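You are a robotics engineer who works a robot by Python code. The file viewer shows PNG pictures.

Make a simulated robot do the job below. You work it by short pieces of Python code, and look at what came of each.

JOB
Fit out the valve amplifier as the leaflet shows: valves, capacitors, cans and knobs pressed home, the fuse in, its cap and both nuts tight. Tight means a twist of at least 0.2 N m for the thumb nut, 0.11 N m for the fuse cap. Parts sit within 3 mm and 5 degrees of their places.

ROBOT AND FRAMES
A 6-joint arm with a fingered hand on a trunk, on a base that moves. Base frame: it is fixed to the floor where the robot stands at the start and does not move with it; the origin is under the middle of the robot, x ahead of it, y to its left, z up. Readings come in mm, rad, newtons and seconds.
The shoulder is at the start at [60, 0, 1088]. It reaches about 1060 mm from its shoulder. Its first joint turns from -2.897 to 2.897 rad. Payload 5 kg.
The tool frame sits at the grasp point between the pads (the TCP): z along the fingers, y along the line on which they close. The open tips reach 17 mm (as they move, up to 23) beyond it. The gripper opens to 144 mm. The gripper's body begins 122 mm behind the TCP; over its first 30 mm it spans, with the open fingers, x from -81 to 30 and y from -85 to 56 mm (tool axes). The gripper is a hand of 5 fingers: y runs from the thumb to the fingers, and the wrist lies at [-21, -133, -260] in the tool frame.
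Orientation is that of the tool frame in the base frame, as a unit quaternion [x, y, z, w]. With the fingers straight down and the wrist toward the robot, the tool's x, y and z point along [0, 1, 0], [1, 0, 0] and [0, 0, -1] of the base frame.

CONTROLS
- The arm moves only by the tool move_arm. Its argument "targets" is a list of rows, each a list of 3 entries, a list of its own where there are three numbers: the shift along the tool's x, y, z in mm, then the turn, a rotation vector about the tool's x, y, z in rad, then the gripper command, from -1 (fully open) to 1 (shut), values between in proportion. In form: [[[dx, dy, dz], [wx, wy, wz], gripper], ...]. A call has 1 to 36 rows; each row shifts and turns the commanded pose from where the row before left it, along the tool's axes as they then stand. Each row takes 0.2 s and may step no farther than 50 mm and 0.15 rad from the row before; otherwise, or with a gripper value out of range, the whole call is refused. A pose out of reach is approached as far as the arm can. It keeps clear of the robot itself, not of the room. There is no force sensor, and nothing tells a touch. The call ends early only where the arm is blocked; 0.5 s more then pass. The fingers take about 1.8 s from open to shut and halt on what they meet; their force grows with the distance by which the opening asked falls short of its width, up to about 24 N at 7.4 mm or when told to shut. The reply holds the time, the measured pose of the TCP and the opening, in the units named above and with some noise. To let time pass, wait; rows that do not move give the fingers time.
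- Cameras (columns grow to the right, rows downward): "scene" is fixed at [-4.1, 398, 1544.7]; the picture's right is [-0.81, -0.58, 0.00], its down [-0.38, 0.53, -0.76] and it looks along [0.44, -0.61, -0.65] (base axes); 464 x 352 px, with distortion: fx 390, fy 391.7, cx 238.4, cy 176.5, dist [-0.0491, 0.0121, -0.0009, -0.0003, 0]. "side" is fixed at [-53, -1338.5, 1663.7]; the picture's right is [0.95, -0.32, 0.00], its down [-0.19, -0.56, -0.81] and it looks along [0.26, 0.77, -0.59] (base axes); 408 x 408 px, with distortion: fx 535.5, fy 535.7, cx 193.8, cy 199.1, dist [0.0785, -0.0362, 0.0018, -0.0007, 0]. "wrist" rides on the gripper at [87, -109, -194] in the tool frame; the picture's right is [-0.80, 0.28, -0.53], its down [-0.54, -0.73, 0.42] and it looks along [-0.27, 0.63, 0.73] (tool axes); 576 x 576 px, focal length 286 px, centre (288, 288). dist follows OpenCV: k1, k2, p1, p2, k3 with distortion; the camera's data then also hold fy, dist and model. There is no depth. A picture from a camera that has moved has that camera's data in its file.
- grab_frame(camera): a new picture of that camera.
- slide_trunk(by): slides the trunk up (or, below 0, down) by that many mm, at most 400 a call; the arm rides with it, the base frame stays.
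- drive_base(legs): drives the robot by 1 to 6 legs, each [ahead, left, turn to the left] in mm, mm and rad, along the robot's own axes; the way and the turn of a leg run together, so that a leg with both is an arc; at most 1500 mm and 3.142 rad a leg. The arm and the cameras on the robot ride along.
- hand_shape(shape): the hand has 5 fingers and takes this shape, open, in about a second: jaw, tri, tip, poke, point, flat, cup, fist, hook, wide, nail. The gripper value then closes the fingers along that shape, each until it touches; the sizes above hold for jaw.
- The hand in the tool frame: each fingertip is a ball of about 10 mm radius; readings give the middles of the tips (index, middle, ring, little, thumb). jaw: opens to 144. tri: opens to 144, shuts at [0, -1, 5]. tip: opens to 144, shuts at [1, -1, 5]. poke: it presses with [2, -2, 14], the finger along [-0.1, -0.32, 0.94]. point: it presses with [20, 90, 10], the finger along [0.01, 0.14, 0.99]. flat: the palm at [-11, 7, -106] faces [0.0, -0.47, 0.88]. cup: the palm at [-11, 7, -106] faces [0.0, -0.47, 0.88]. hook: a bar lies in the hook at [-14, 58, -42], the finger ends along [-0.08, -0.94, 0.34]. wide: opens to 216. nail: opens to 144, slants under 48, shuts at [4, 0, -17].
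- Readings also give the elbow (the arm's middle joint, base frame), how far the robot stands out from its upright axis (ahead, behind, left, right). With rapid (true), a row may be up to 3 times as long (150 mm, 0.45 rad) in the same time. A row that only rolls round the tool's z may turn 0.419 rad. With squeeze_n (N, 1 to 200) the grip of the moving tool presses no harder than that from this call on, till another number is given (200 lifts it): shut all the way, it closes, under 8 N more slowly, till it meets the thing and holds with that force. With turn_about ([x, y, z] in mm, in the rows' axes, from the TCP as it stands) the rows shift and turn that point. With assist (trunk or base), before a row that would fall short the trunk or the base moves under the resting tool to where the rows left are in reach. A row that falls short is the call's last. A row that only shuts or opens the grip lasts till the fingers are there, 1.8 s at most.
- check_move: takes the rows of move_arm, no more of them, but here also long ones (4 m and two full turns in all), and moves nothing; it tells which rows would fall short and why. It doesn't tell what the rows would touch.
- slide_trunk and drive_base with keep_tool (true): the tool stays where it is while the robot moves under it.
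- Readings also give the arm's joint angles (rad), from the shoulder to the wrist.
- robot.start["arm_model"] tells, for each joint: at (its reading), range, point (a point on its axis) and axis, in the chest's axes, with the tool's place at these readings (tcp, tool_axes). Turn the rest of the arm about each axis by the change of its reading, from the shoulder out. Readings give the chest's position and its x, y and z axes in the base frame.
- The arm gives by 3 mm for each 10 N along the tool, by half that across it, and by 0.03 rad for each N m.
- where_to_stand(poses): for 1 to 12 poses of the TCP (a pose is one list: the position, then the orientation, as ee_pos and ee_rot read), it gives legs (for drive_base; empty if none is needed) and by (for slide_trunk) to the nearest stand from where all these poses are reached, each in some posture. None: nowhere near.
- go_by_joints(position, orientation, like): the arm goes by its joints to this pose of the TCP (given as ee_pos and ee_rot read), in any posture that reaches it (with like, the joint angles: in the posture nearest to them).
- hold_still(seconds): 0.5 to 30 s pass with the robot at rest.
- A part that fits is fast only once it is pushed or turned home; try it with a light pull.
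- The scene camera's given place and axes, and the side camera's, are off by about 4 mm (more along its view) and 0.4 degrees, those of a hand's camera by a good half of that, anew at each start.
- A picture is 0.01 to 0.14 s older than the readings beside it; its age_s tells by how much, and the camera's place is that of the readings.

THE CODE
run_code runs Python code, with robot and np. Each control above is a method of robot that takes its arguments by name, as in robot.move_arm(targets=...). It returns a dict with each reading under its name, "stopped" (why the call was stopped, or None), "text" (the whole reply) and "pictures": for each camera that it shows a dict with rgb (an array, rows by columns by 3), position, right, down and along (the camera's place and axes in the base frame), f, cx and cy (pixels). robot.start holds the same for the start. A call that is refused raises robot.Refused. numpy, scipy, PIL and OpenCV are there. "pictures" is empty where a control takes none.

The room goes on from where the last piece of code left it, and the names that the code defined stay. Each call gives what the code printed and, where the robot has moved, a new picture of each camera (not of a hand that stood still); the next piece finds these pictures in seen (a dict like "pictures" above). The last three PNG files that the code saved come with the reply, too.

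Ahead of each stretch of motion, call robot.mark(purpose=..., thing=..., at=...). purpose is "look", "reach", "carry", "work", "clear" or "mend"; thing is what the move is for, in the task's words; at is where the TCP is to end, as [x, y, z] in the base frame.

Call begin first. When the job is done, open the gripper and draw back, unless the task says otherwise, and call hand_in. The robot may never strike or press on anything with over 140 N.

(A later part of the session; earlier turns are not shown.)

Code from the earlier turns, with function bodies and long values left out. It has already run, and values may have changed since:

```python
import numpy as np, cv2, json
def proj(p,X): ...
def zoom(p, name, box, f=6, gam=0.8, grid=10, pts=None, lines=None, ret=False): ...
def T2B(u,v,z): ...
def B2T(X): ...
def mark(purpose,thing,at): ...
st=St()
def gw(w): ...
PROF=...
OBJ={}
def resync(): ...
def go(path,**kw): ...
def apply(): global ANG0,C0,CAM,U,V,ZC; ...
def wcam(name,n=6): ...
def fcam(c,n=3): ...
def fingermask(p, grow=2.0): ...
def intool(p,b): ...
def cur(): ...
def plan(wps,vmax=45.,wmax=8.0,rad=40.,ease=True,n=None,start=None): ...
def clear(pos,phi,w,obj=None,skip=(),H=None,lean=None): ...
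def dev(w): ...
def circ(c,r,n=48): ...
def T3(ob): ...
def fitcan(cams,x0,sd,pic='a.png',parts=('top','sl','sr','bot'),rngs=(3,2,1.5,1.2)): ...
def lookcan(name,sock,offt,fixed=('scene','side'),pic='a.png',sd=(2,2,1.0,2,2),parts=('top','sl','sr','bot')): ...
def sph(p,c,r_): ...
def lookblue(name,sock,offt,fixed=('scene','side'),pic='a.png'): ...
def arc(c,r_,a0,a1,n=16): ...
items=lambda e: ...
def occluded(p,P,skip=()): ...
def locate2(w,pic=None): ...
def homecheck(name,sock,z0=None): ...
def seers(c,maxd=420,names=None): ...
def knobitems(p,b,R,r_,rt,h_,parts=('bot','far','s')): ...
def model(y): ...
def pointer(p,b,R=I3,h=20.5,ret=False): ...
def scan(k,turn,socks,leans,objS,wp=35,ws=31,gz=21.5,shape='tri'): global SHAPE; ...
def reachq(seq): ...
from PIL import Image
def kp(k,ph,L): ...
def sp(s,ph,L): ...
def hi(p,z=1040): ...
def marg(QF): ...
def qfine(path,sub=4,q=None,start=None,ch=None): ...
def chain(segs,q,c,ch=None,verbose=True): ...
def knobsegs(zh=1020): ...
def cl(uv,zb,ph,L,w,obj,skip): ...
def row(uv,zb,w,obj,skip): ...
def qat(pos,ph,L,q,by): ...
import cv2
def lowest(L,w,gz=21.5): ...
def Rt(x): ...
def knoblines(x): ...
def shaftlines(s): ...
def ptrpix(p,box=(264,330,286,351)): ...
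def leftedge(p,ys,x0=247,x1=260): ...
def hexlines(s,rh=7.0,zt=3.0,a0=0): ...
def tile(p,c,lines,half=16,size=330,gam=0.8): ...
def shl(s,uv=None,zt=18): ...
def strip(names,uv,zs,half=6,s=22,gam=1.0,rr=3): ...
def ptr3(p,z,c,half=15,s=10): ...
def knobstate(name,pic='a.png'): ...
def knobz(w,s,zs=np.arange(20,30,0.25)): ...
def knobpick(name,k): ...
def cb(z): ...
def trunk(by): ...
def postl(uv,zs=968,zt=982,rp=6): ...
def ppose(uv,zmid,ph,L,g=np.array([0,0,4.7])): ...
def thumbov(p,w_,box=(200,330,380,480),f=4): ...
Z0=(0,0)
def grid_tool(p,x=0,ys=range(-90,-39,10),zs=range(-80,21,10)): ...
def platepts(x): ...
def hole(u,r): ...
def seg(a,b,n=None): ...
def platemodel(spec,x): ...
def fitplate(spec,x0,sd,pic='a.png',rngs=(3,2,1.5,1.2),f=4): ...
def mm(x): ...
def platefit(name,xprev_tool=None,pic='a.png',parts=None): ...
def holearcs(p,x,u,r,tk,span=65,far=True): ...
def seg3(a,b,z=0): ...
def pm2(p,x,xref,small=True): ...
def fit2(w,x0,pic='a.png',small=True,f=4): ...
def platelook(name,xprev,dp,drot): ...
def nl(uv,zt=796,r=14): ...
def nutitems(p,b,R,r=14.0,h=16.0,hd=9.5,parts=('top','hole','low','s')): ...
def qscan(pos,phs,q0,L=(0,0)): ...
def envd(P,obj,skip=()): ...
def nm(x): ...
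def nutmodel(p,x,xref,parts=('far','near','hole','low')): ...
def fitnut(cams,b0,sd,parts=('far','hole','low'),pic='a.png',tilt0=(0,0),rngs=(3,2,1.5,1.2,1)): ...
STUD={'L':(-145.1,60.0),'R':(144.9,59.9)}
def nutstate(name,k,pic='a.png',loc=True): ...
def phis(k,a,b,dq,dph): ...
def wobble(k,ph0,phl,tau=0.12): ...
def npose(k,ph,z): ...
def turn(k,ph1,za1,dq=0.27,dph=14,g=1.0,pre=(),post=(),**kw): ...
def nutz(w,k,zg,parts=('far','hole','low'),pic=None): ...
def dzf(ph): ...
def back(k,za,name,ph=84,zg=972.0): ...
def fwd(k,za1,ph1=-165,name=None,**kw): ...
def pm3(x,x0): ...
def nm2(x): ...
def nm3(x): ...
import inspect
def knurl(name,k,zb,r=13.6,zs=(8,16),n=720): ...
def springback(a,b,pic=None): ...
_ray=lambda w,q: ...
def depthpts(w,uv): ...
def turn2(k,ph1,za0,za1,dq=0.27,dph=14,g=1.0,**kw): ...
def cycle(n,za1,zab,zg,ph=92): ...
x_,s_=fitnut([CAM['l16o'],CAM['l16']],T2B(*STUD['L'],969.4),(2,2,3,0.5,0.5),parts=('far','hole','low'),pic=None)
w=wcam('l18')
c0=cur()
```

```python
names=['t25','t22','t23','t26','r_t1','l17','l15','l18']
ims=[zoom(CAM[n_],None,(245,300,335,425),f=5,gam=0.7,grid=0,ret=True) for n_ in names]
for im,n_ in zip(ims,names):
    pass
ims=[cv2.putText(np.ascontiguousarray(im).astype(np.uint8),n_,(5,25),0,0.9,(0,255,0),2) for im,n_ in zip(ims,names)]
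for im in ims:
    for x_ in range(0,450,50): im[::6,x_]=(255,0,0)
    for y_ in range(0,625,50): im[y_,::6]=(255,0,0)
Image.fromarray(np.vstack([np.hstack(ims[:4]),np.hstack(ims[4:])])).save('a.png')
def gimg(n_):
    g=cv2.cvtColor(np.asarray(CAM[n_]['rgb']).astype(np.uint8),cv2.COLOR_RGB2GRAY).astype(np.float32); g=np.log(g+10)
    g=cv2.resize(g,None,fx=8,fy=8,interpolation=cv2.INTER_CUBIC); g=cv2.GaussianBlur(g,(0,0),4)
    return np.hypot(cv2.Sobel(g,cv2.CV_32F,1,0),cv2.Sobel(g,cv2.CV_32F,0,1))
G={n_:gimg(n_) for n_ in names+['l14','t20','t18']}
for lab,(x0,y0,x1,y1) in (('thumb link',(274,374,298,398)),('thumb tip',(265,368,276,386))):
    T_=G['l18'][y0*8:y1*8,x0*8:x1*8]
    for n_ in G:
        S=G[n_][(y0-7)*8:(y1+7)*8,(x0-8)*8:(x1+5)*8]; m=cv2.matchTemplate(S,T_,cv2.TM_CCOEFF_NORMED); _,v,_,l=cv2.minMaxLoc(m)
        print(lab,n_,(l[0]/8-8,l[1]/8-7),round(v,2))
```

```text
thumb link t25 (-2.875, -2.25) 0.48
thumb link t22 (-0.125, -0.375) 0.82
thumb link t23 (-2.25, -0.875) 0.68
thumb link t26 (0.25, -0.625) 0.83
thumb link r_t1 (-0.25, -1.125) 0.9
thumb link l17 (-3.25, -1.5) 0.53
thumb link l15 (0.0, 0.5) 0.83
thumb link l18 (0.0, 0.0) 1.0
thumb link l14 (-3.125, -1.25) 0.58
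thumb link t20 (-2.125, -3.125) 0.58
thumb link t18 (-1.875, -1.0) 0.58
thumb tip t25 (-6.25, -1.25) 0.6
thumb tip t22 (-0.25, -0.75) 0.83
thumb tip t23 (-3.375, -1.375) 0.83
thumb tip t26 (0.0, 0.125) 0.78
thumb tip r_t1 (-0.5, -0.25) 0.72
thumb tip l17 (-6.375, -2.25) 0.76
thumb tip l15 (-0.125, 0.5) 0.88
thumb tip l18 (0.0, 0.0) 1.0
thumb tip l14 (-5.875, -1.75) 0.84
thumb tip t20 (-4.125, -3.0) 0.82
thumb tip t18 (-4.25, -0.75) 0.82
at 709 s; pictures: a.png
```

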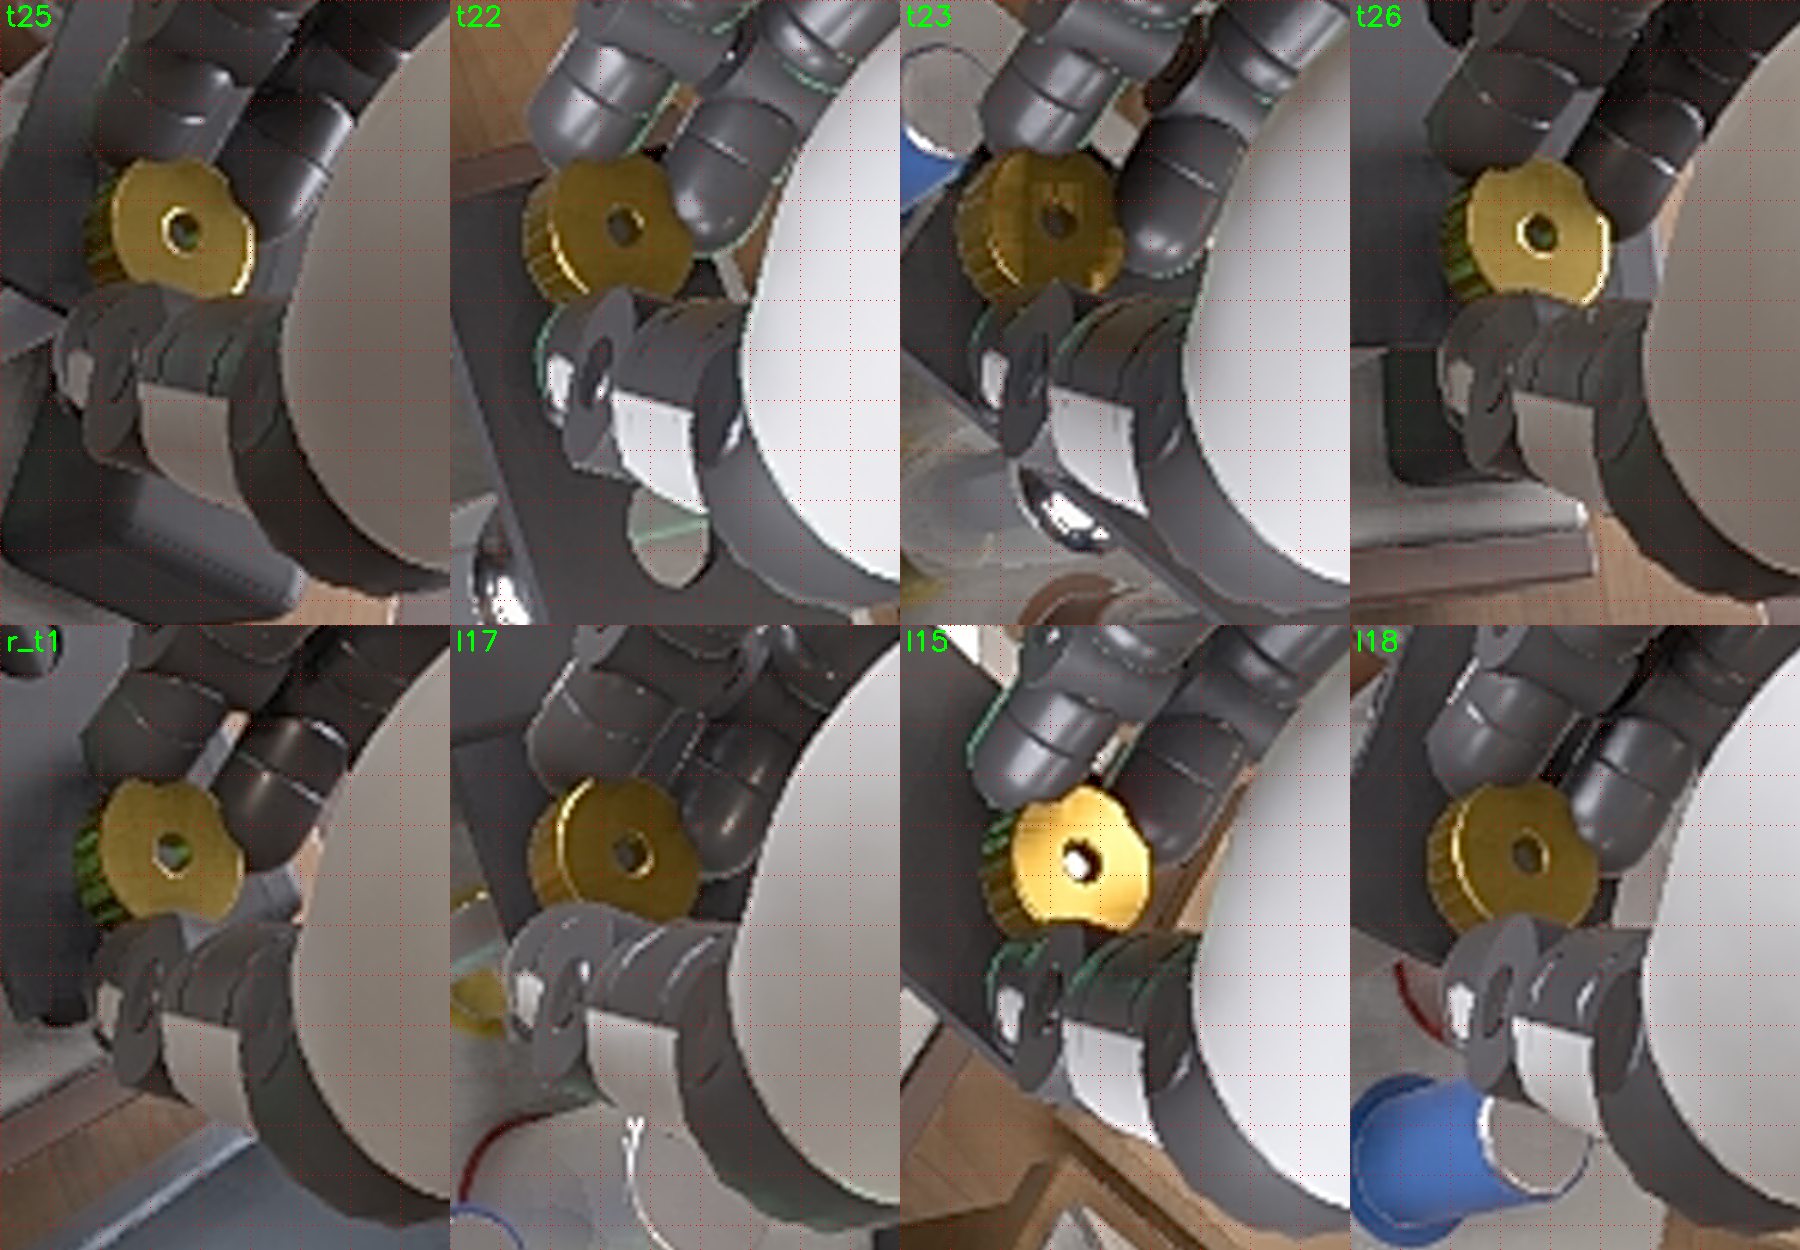

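```python
endp=T2B(-110,-110,1090)
mark('clear','thumb nut',endp)
go([np.r_[st.p,st.phi,gw(36),0,0]],quiet=True)
w=wcam('l19'); locate2(w); dev(w); fingermask(w); print(nutz(w,'L',969.4))
wps=[(hi(st.p,1035),st.phi,gw(40),25,Z0),(endp,-95,-1,None,Z0)]
path=plan(wps,vmax=32)
r=go(path)
w=wcam('fin'); fingermask(w); print(locate2(w))
sc=fcam('scene') if 'name' not in inspect.signature(fcam).parameters else None
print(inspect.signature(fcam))
```

```text
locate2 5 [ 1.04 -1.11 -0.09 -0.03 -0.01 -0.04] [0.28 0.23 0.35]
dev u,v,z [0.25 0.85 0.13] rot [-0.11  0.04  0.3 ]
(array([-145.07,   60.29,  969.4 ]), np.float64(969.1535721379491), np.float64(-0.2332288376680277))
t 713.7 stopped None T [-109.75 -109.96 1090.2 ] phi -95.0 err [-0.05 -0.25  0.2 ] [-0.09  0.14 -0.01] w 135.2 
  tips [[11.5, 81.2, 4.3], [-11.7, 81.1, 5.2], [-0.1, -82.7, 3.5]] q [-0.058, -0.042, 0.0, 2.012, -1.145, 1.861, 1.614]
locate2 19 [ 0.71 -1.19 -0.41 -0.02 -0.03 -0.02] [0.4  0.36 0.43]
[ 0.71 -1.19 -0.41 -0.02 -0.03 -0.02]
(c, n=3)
at 719 s; pictures: scene, wrist, side
```

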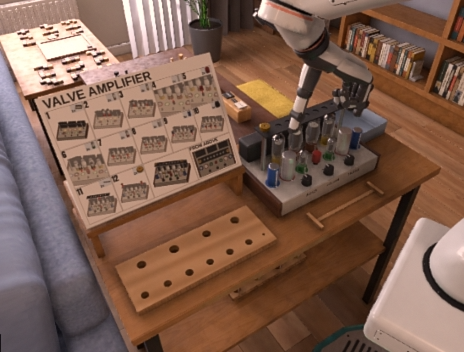

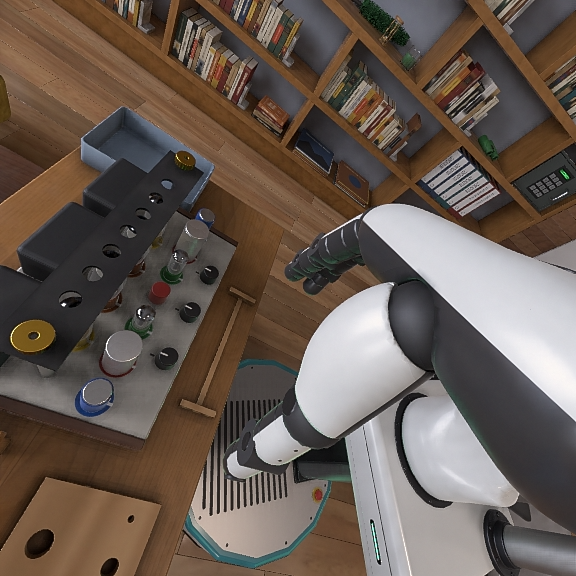

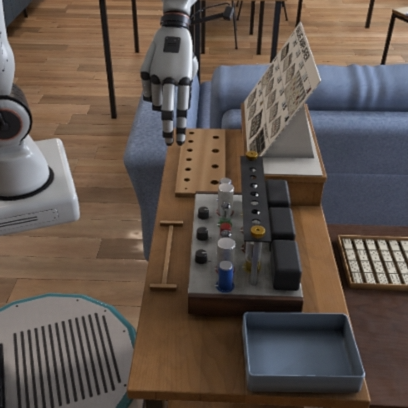

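```python
w=CAM['fin']
L_=[]
for k,(ty,u,v,z) in OBJ.items():
    top=max(b for a,b,r_ in PROF[ty]); rr=[r_ for a,b,r_ in PROF[ty] if b==top][0]
    print(k,ty,round(u,1),round(v,1),round(z,1),top)
    if ty in ('can','blue','nut','knob','cap') : L_.append(proj(w,circ(T2B(u,v,z+top),rr if ty!='nut' else 13.2)))
Image.fromarray(zoom(w,None,(0,120,270,460),f=5,gam=0.7,grid=0,lines=L_,ret=True)).save('a.png')
s1=fcam('scene',6); s2=fcam('side',6)
Image.fromarray(zoom(s1,None,(230,80,400,230),f=9,gam=0.8,grid=0,ret=True)).save('b.png')
Image.fromarray(zoom(s2,None,(170,140,320,320),f=8,gam=0.8,grid=0,ret=True)).save('c.png')
```

```text
brownL brown -33.0 60.1 838.3 116.5
brownR brown 33.0 60.1 838.3 116.5
yellowR yellow 95.0 60.1 838.3 101
yellowL yellow -95.0 60.1 838.3 101
holder holder 0 0 838.3 32
shaftL knob -80 -53 841.8 22
shaftM knob -0.2 -53.5 841.8 22
shaftR knob 79.8 -53.5 841.8 22
cap cap 0 0 848.3 28
greenR green 52.0 0 838.3 66.5
greenL green -52.0 0 838.3 66.5
canL can -104 0 838.3 74.6
canR can 104 0 838.3 74.6
blueR blue 155.0 0 838.3 59.5
blueL blue -155.0 0 838.3 59.5
nutR nut 144.8 60.0 969.3 17
nutL nut -145.1 60.0 969.4 17
at 725 s; pictures: a.png, b.png, c.png
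```

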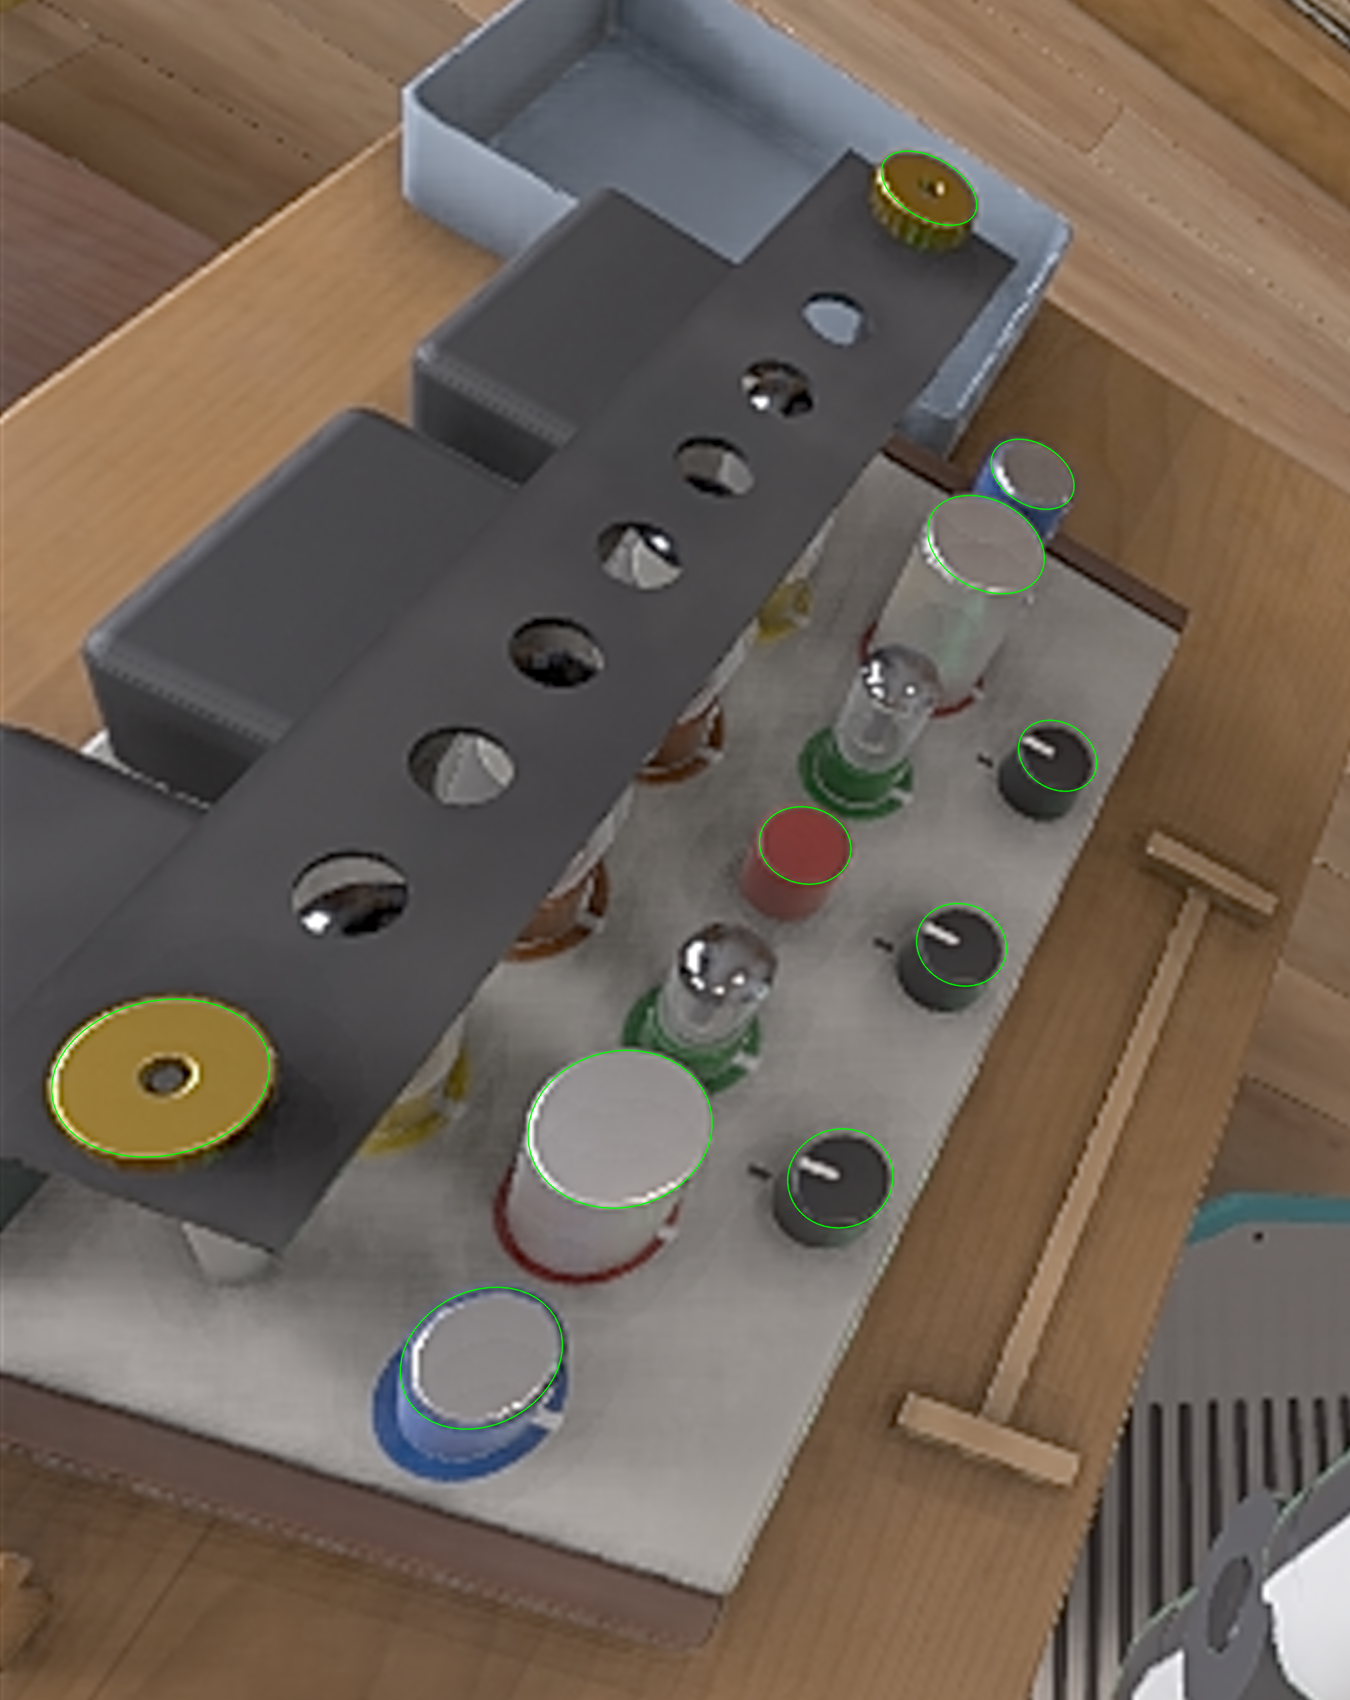

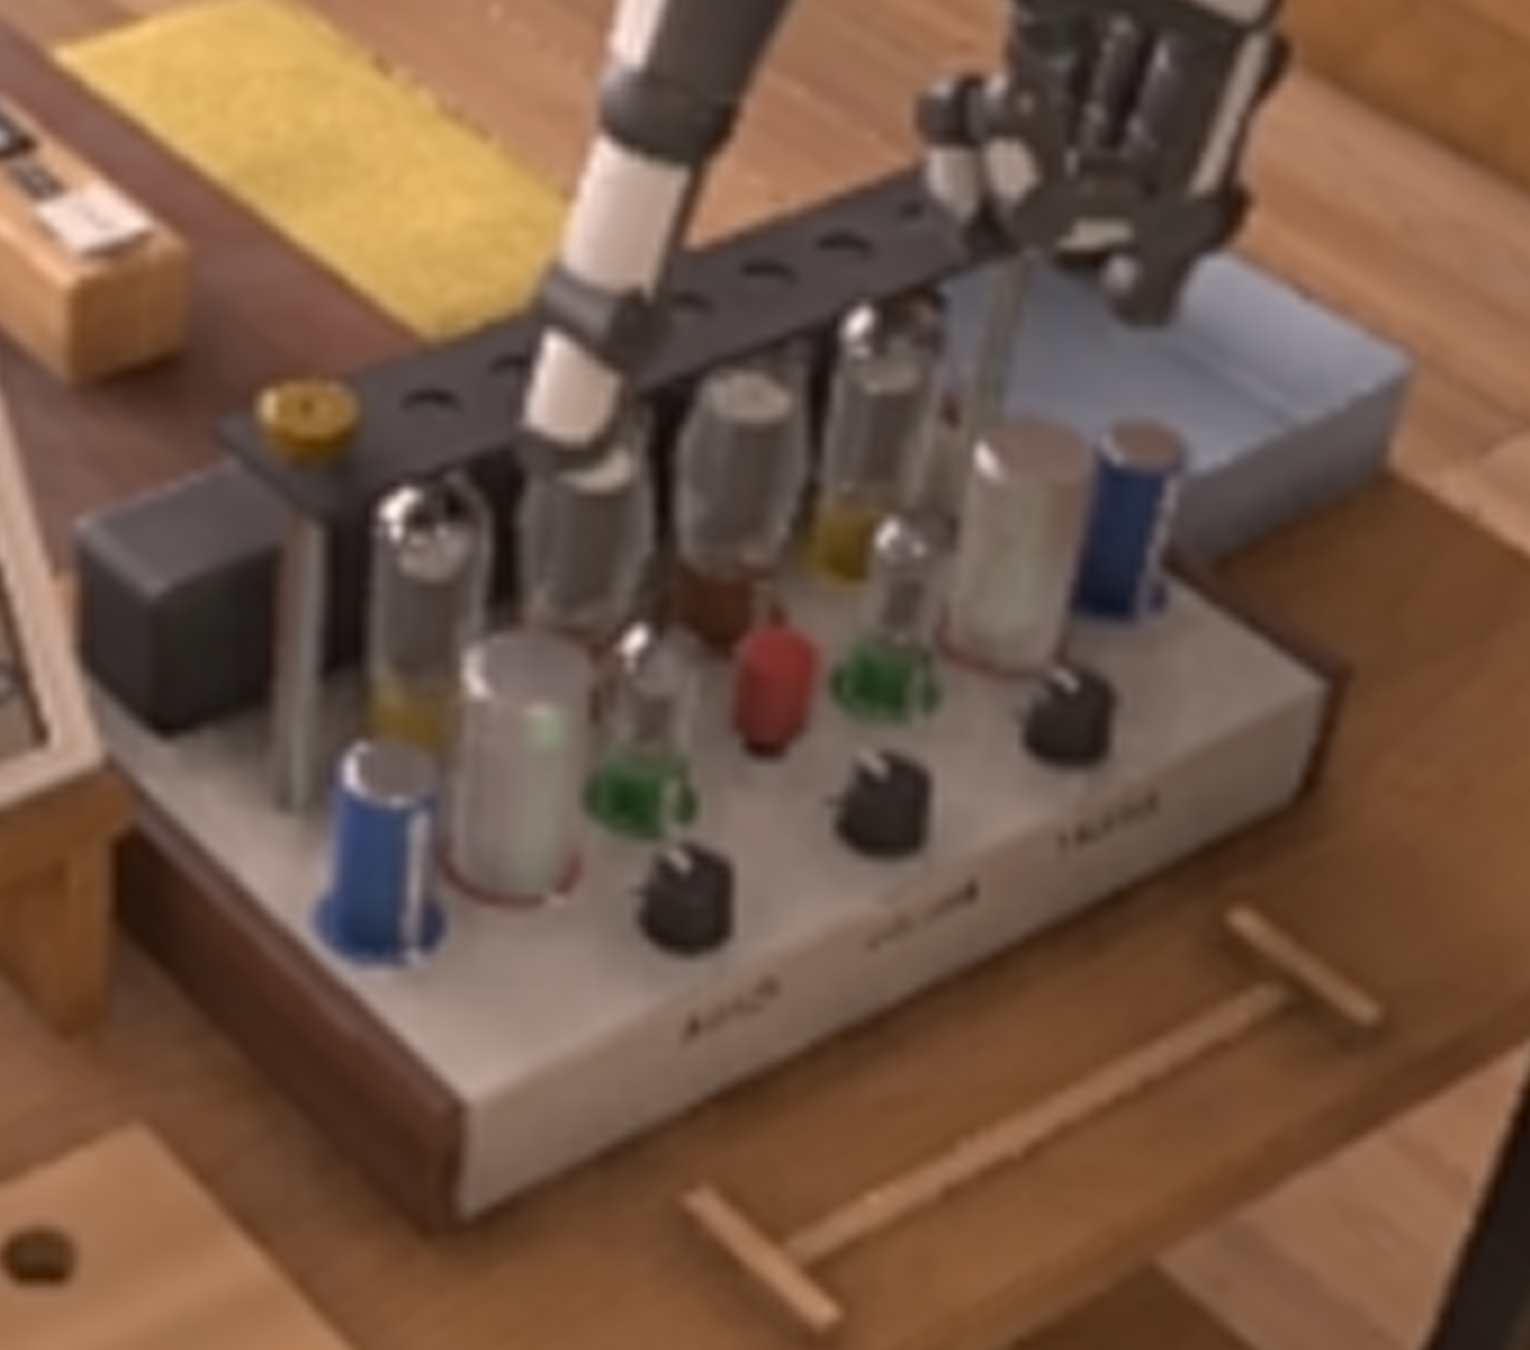

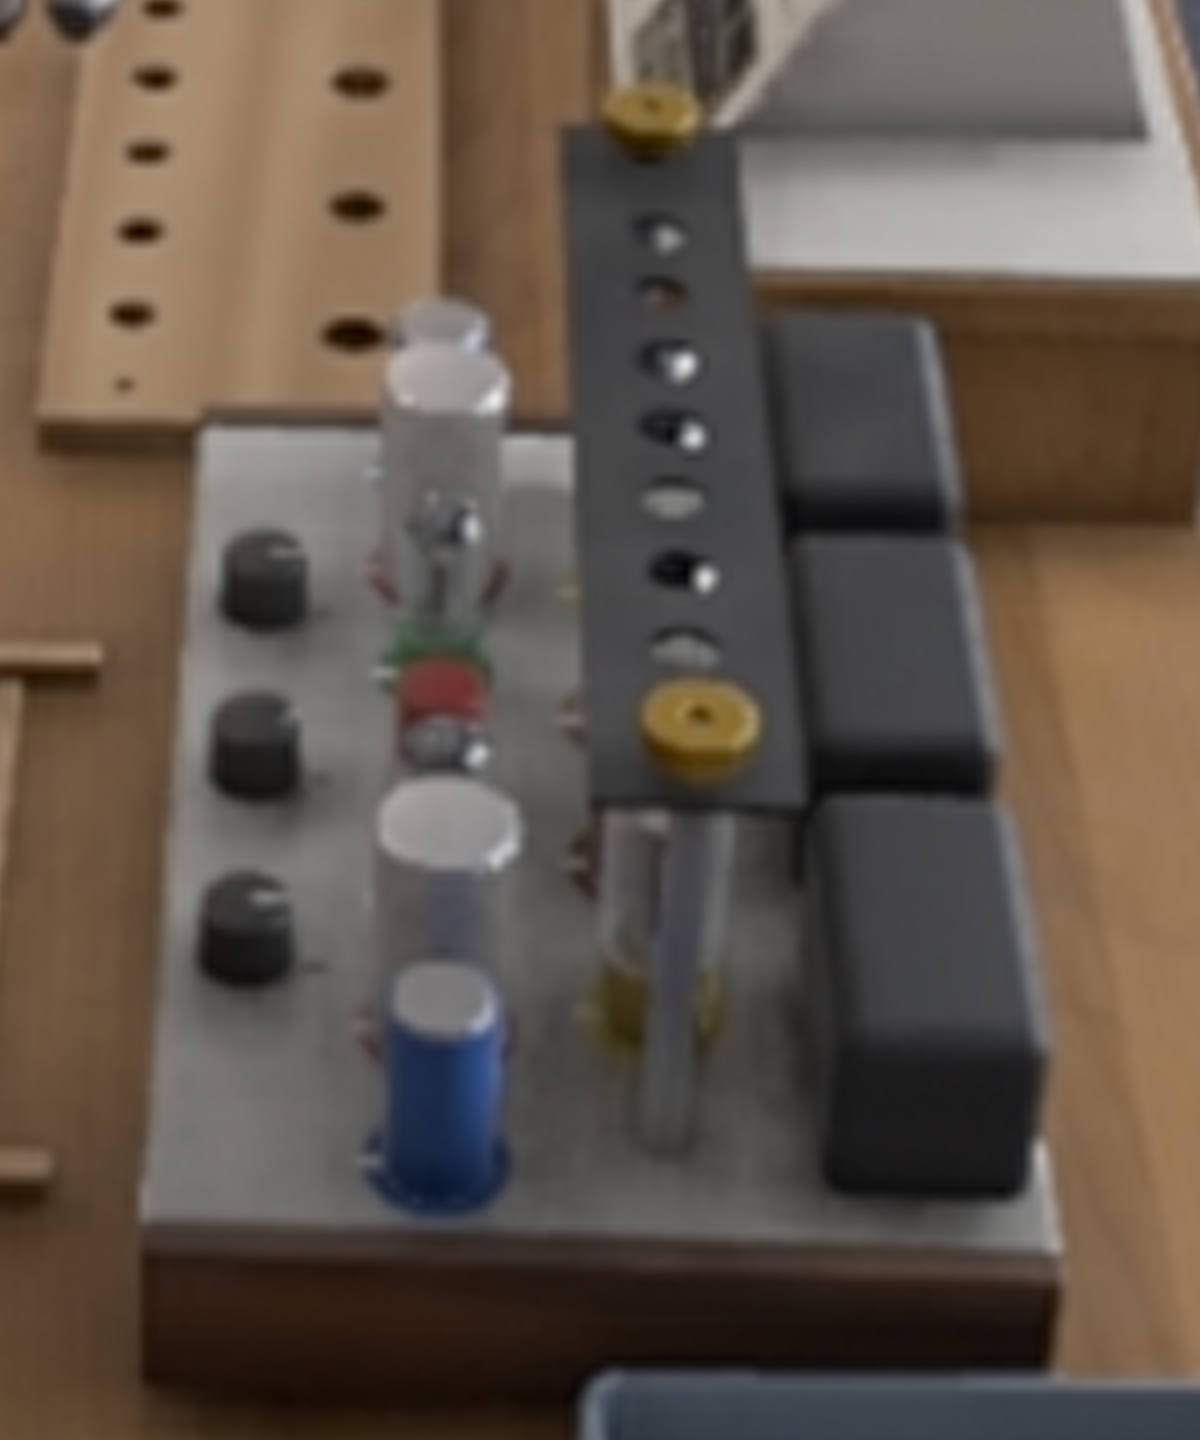

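Request:
hand_in()

```text
Handed in.
```

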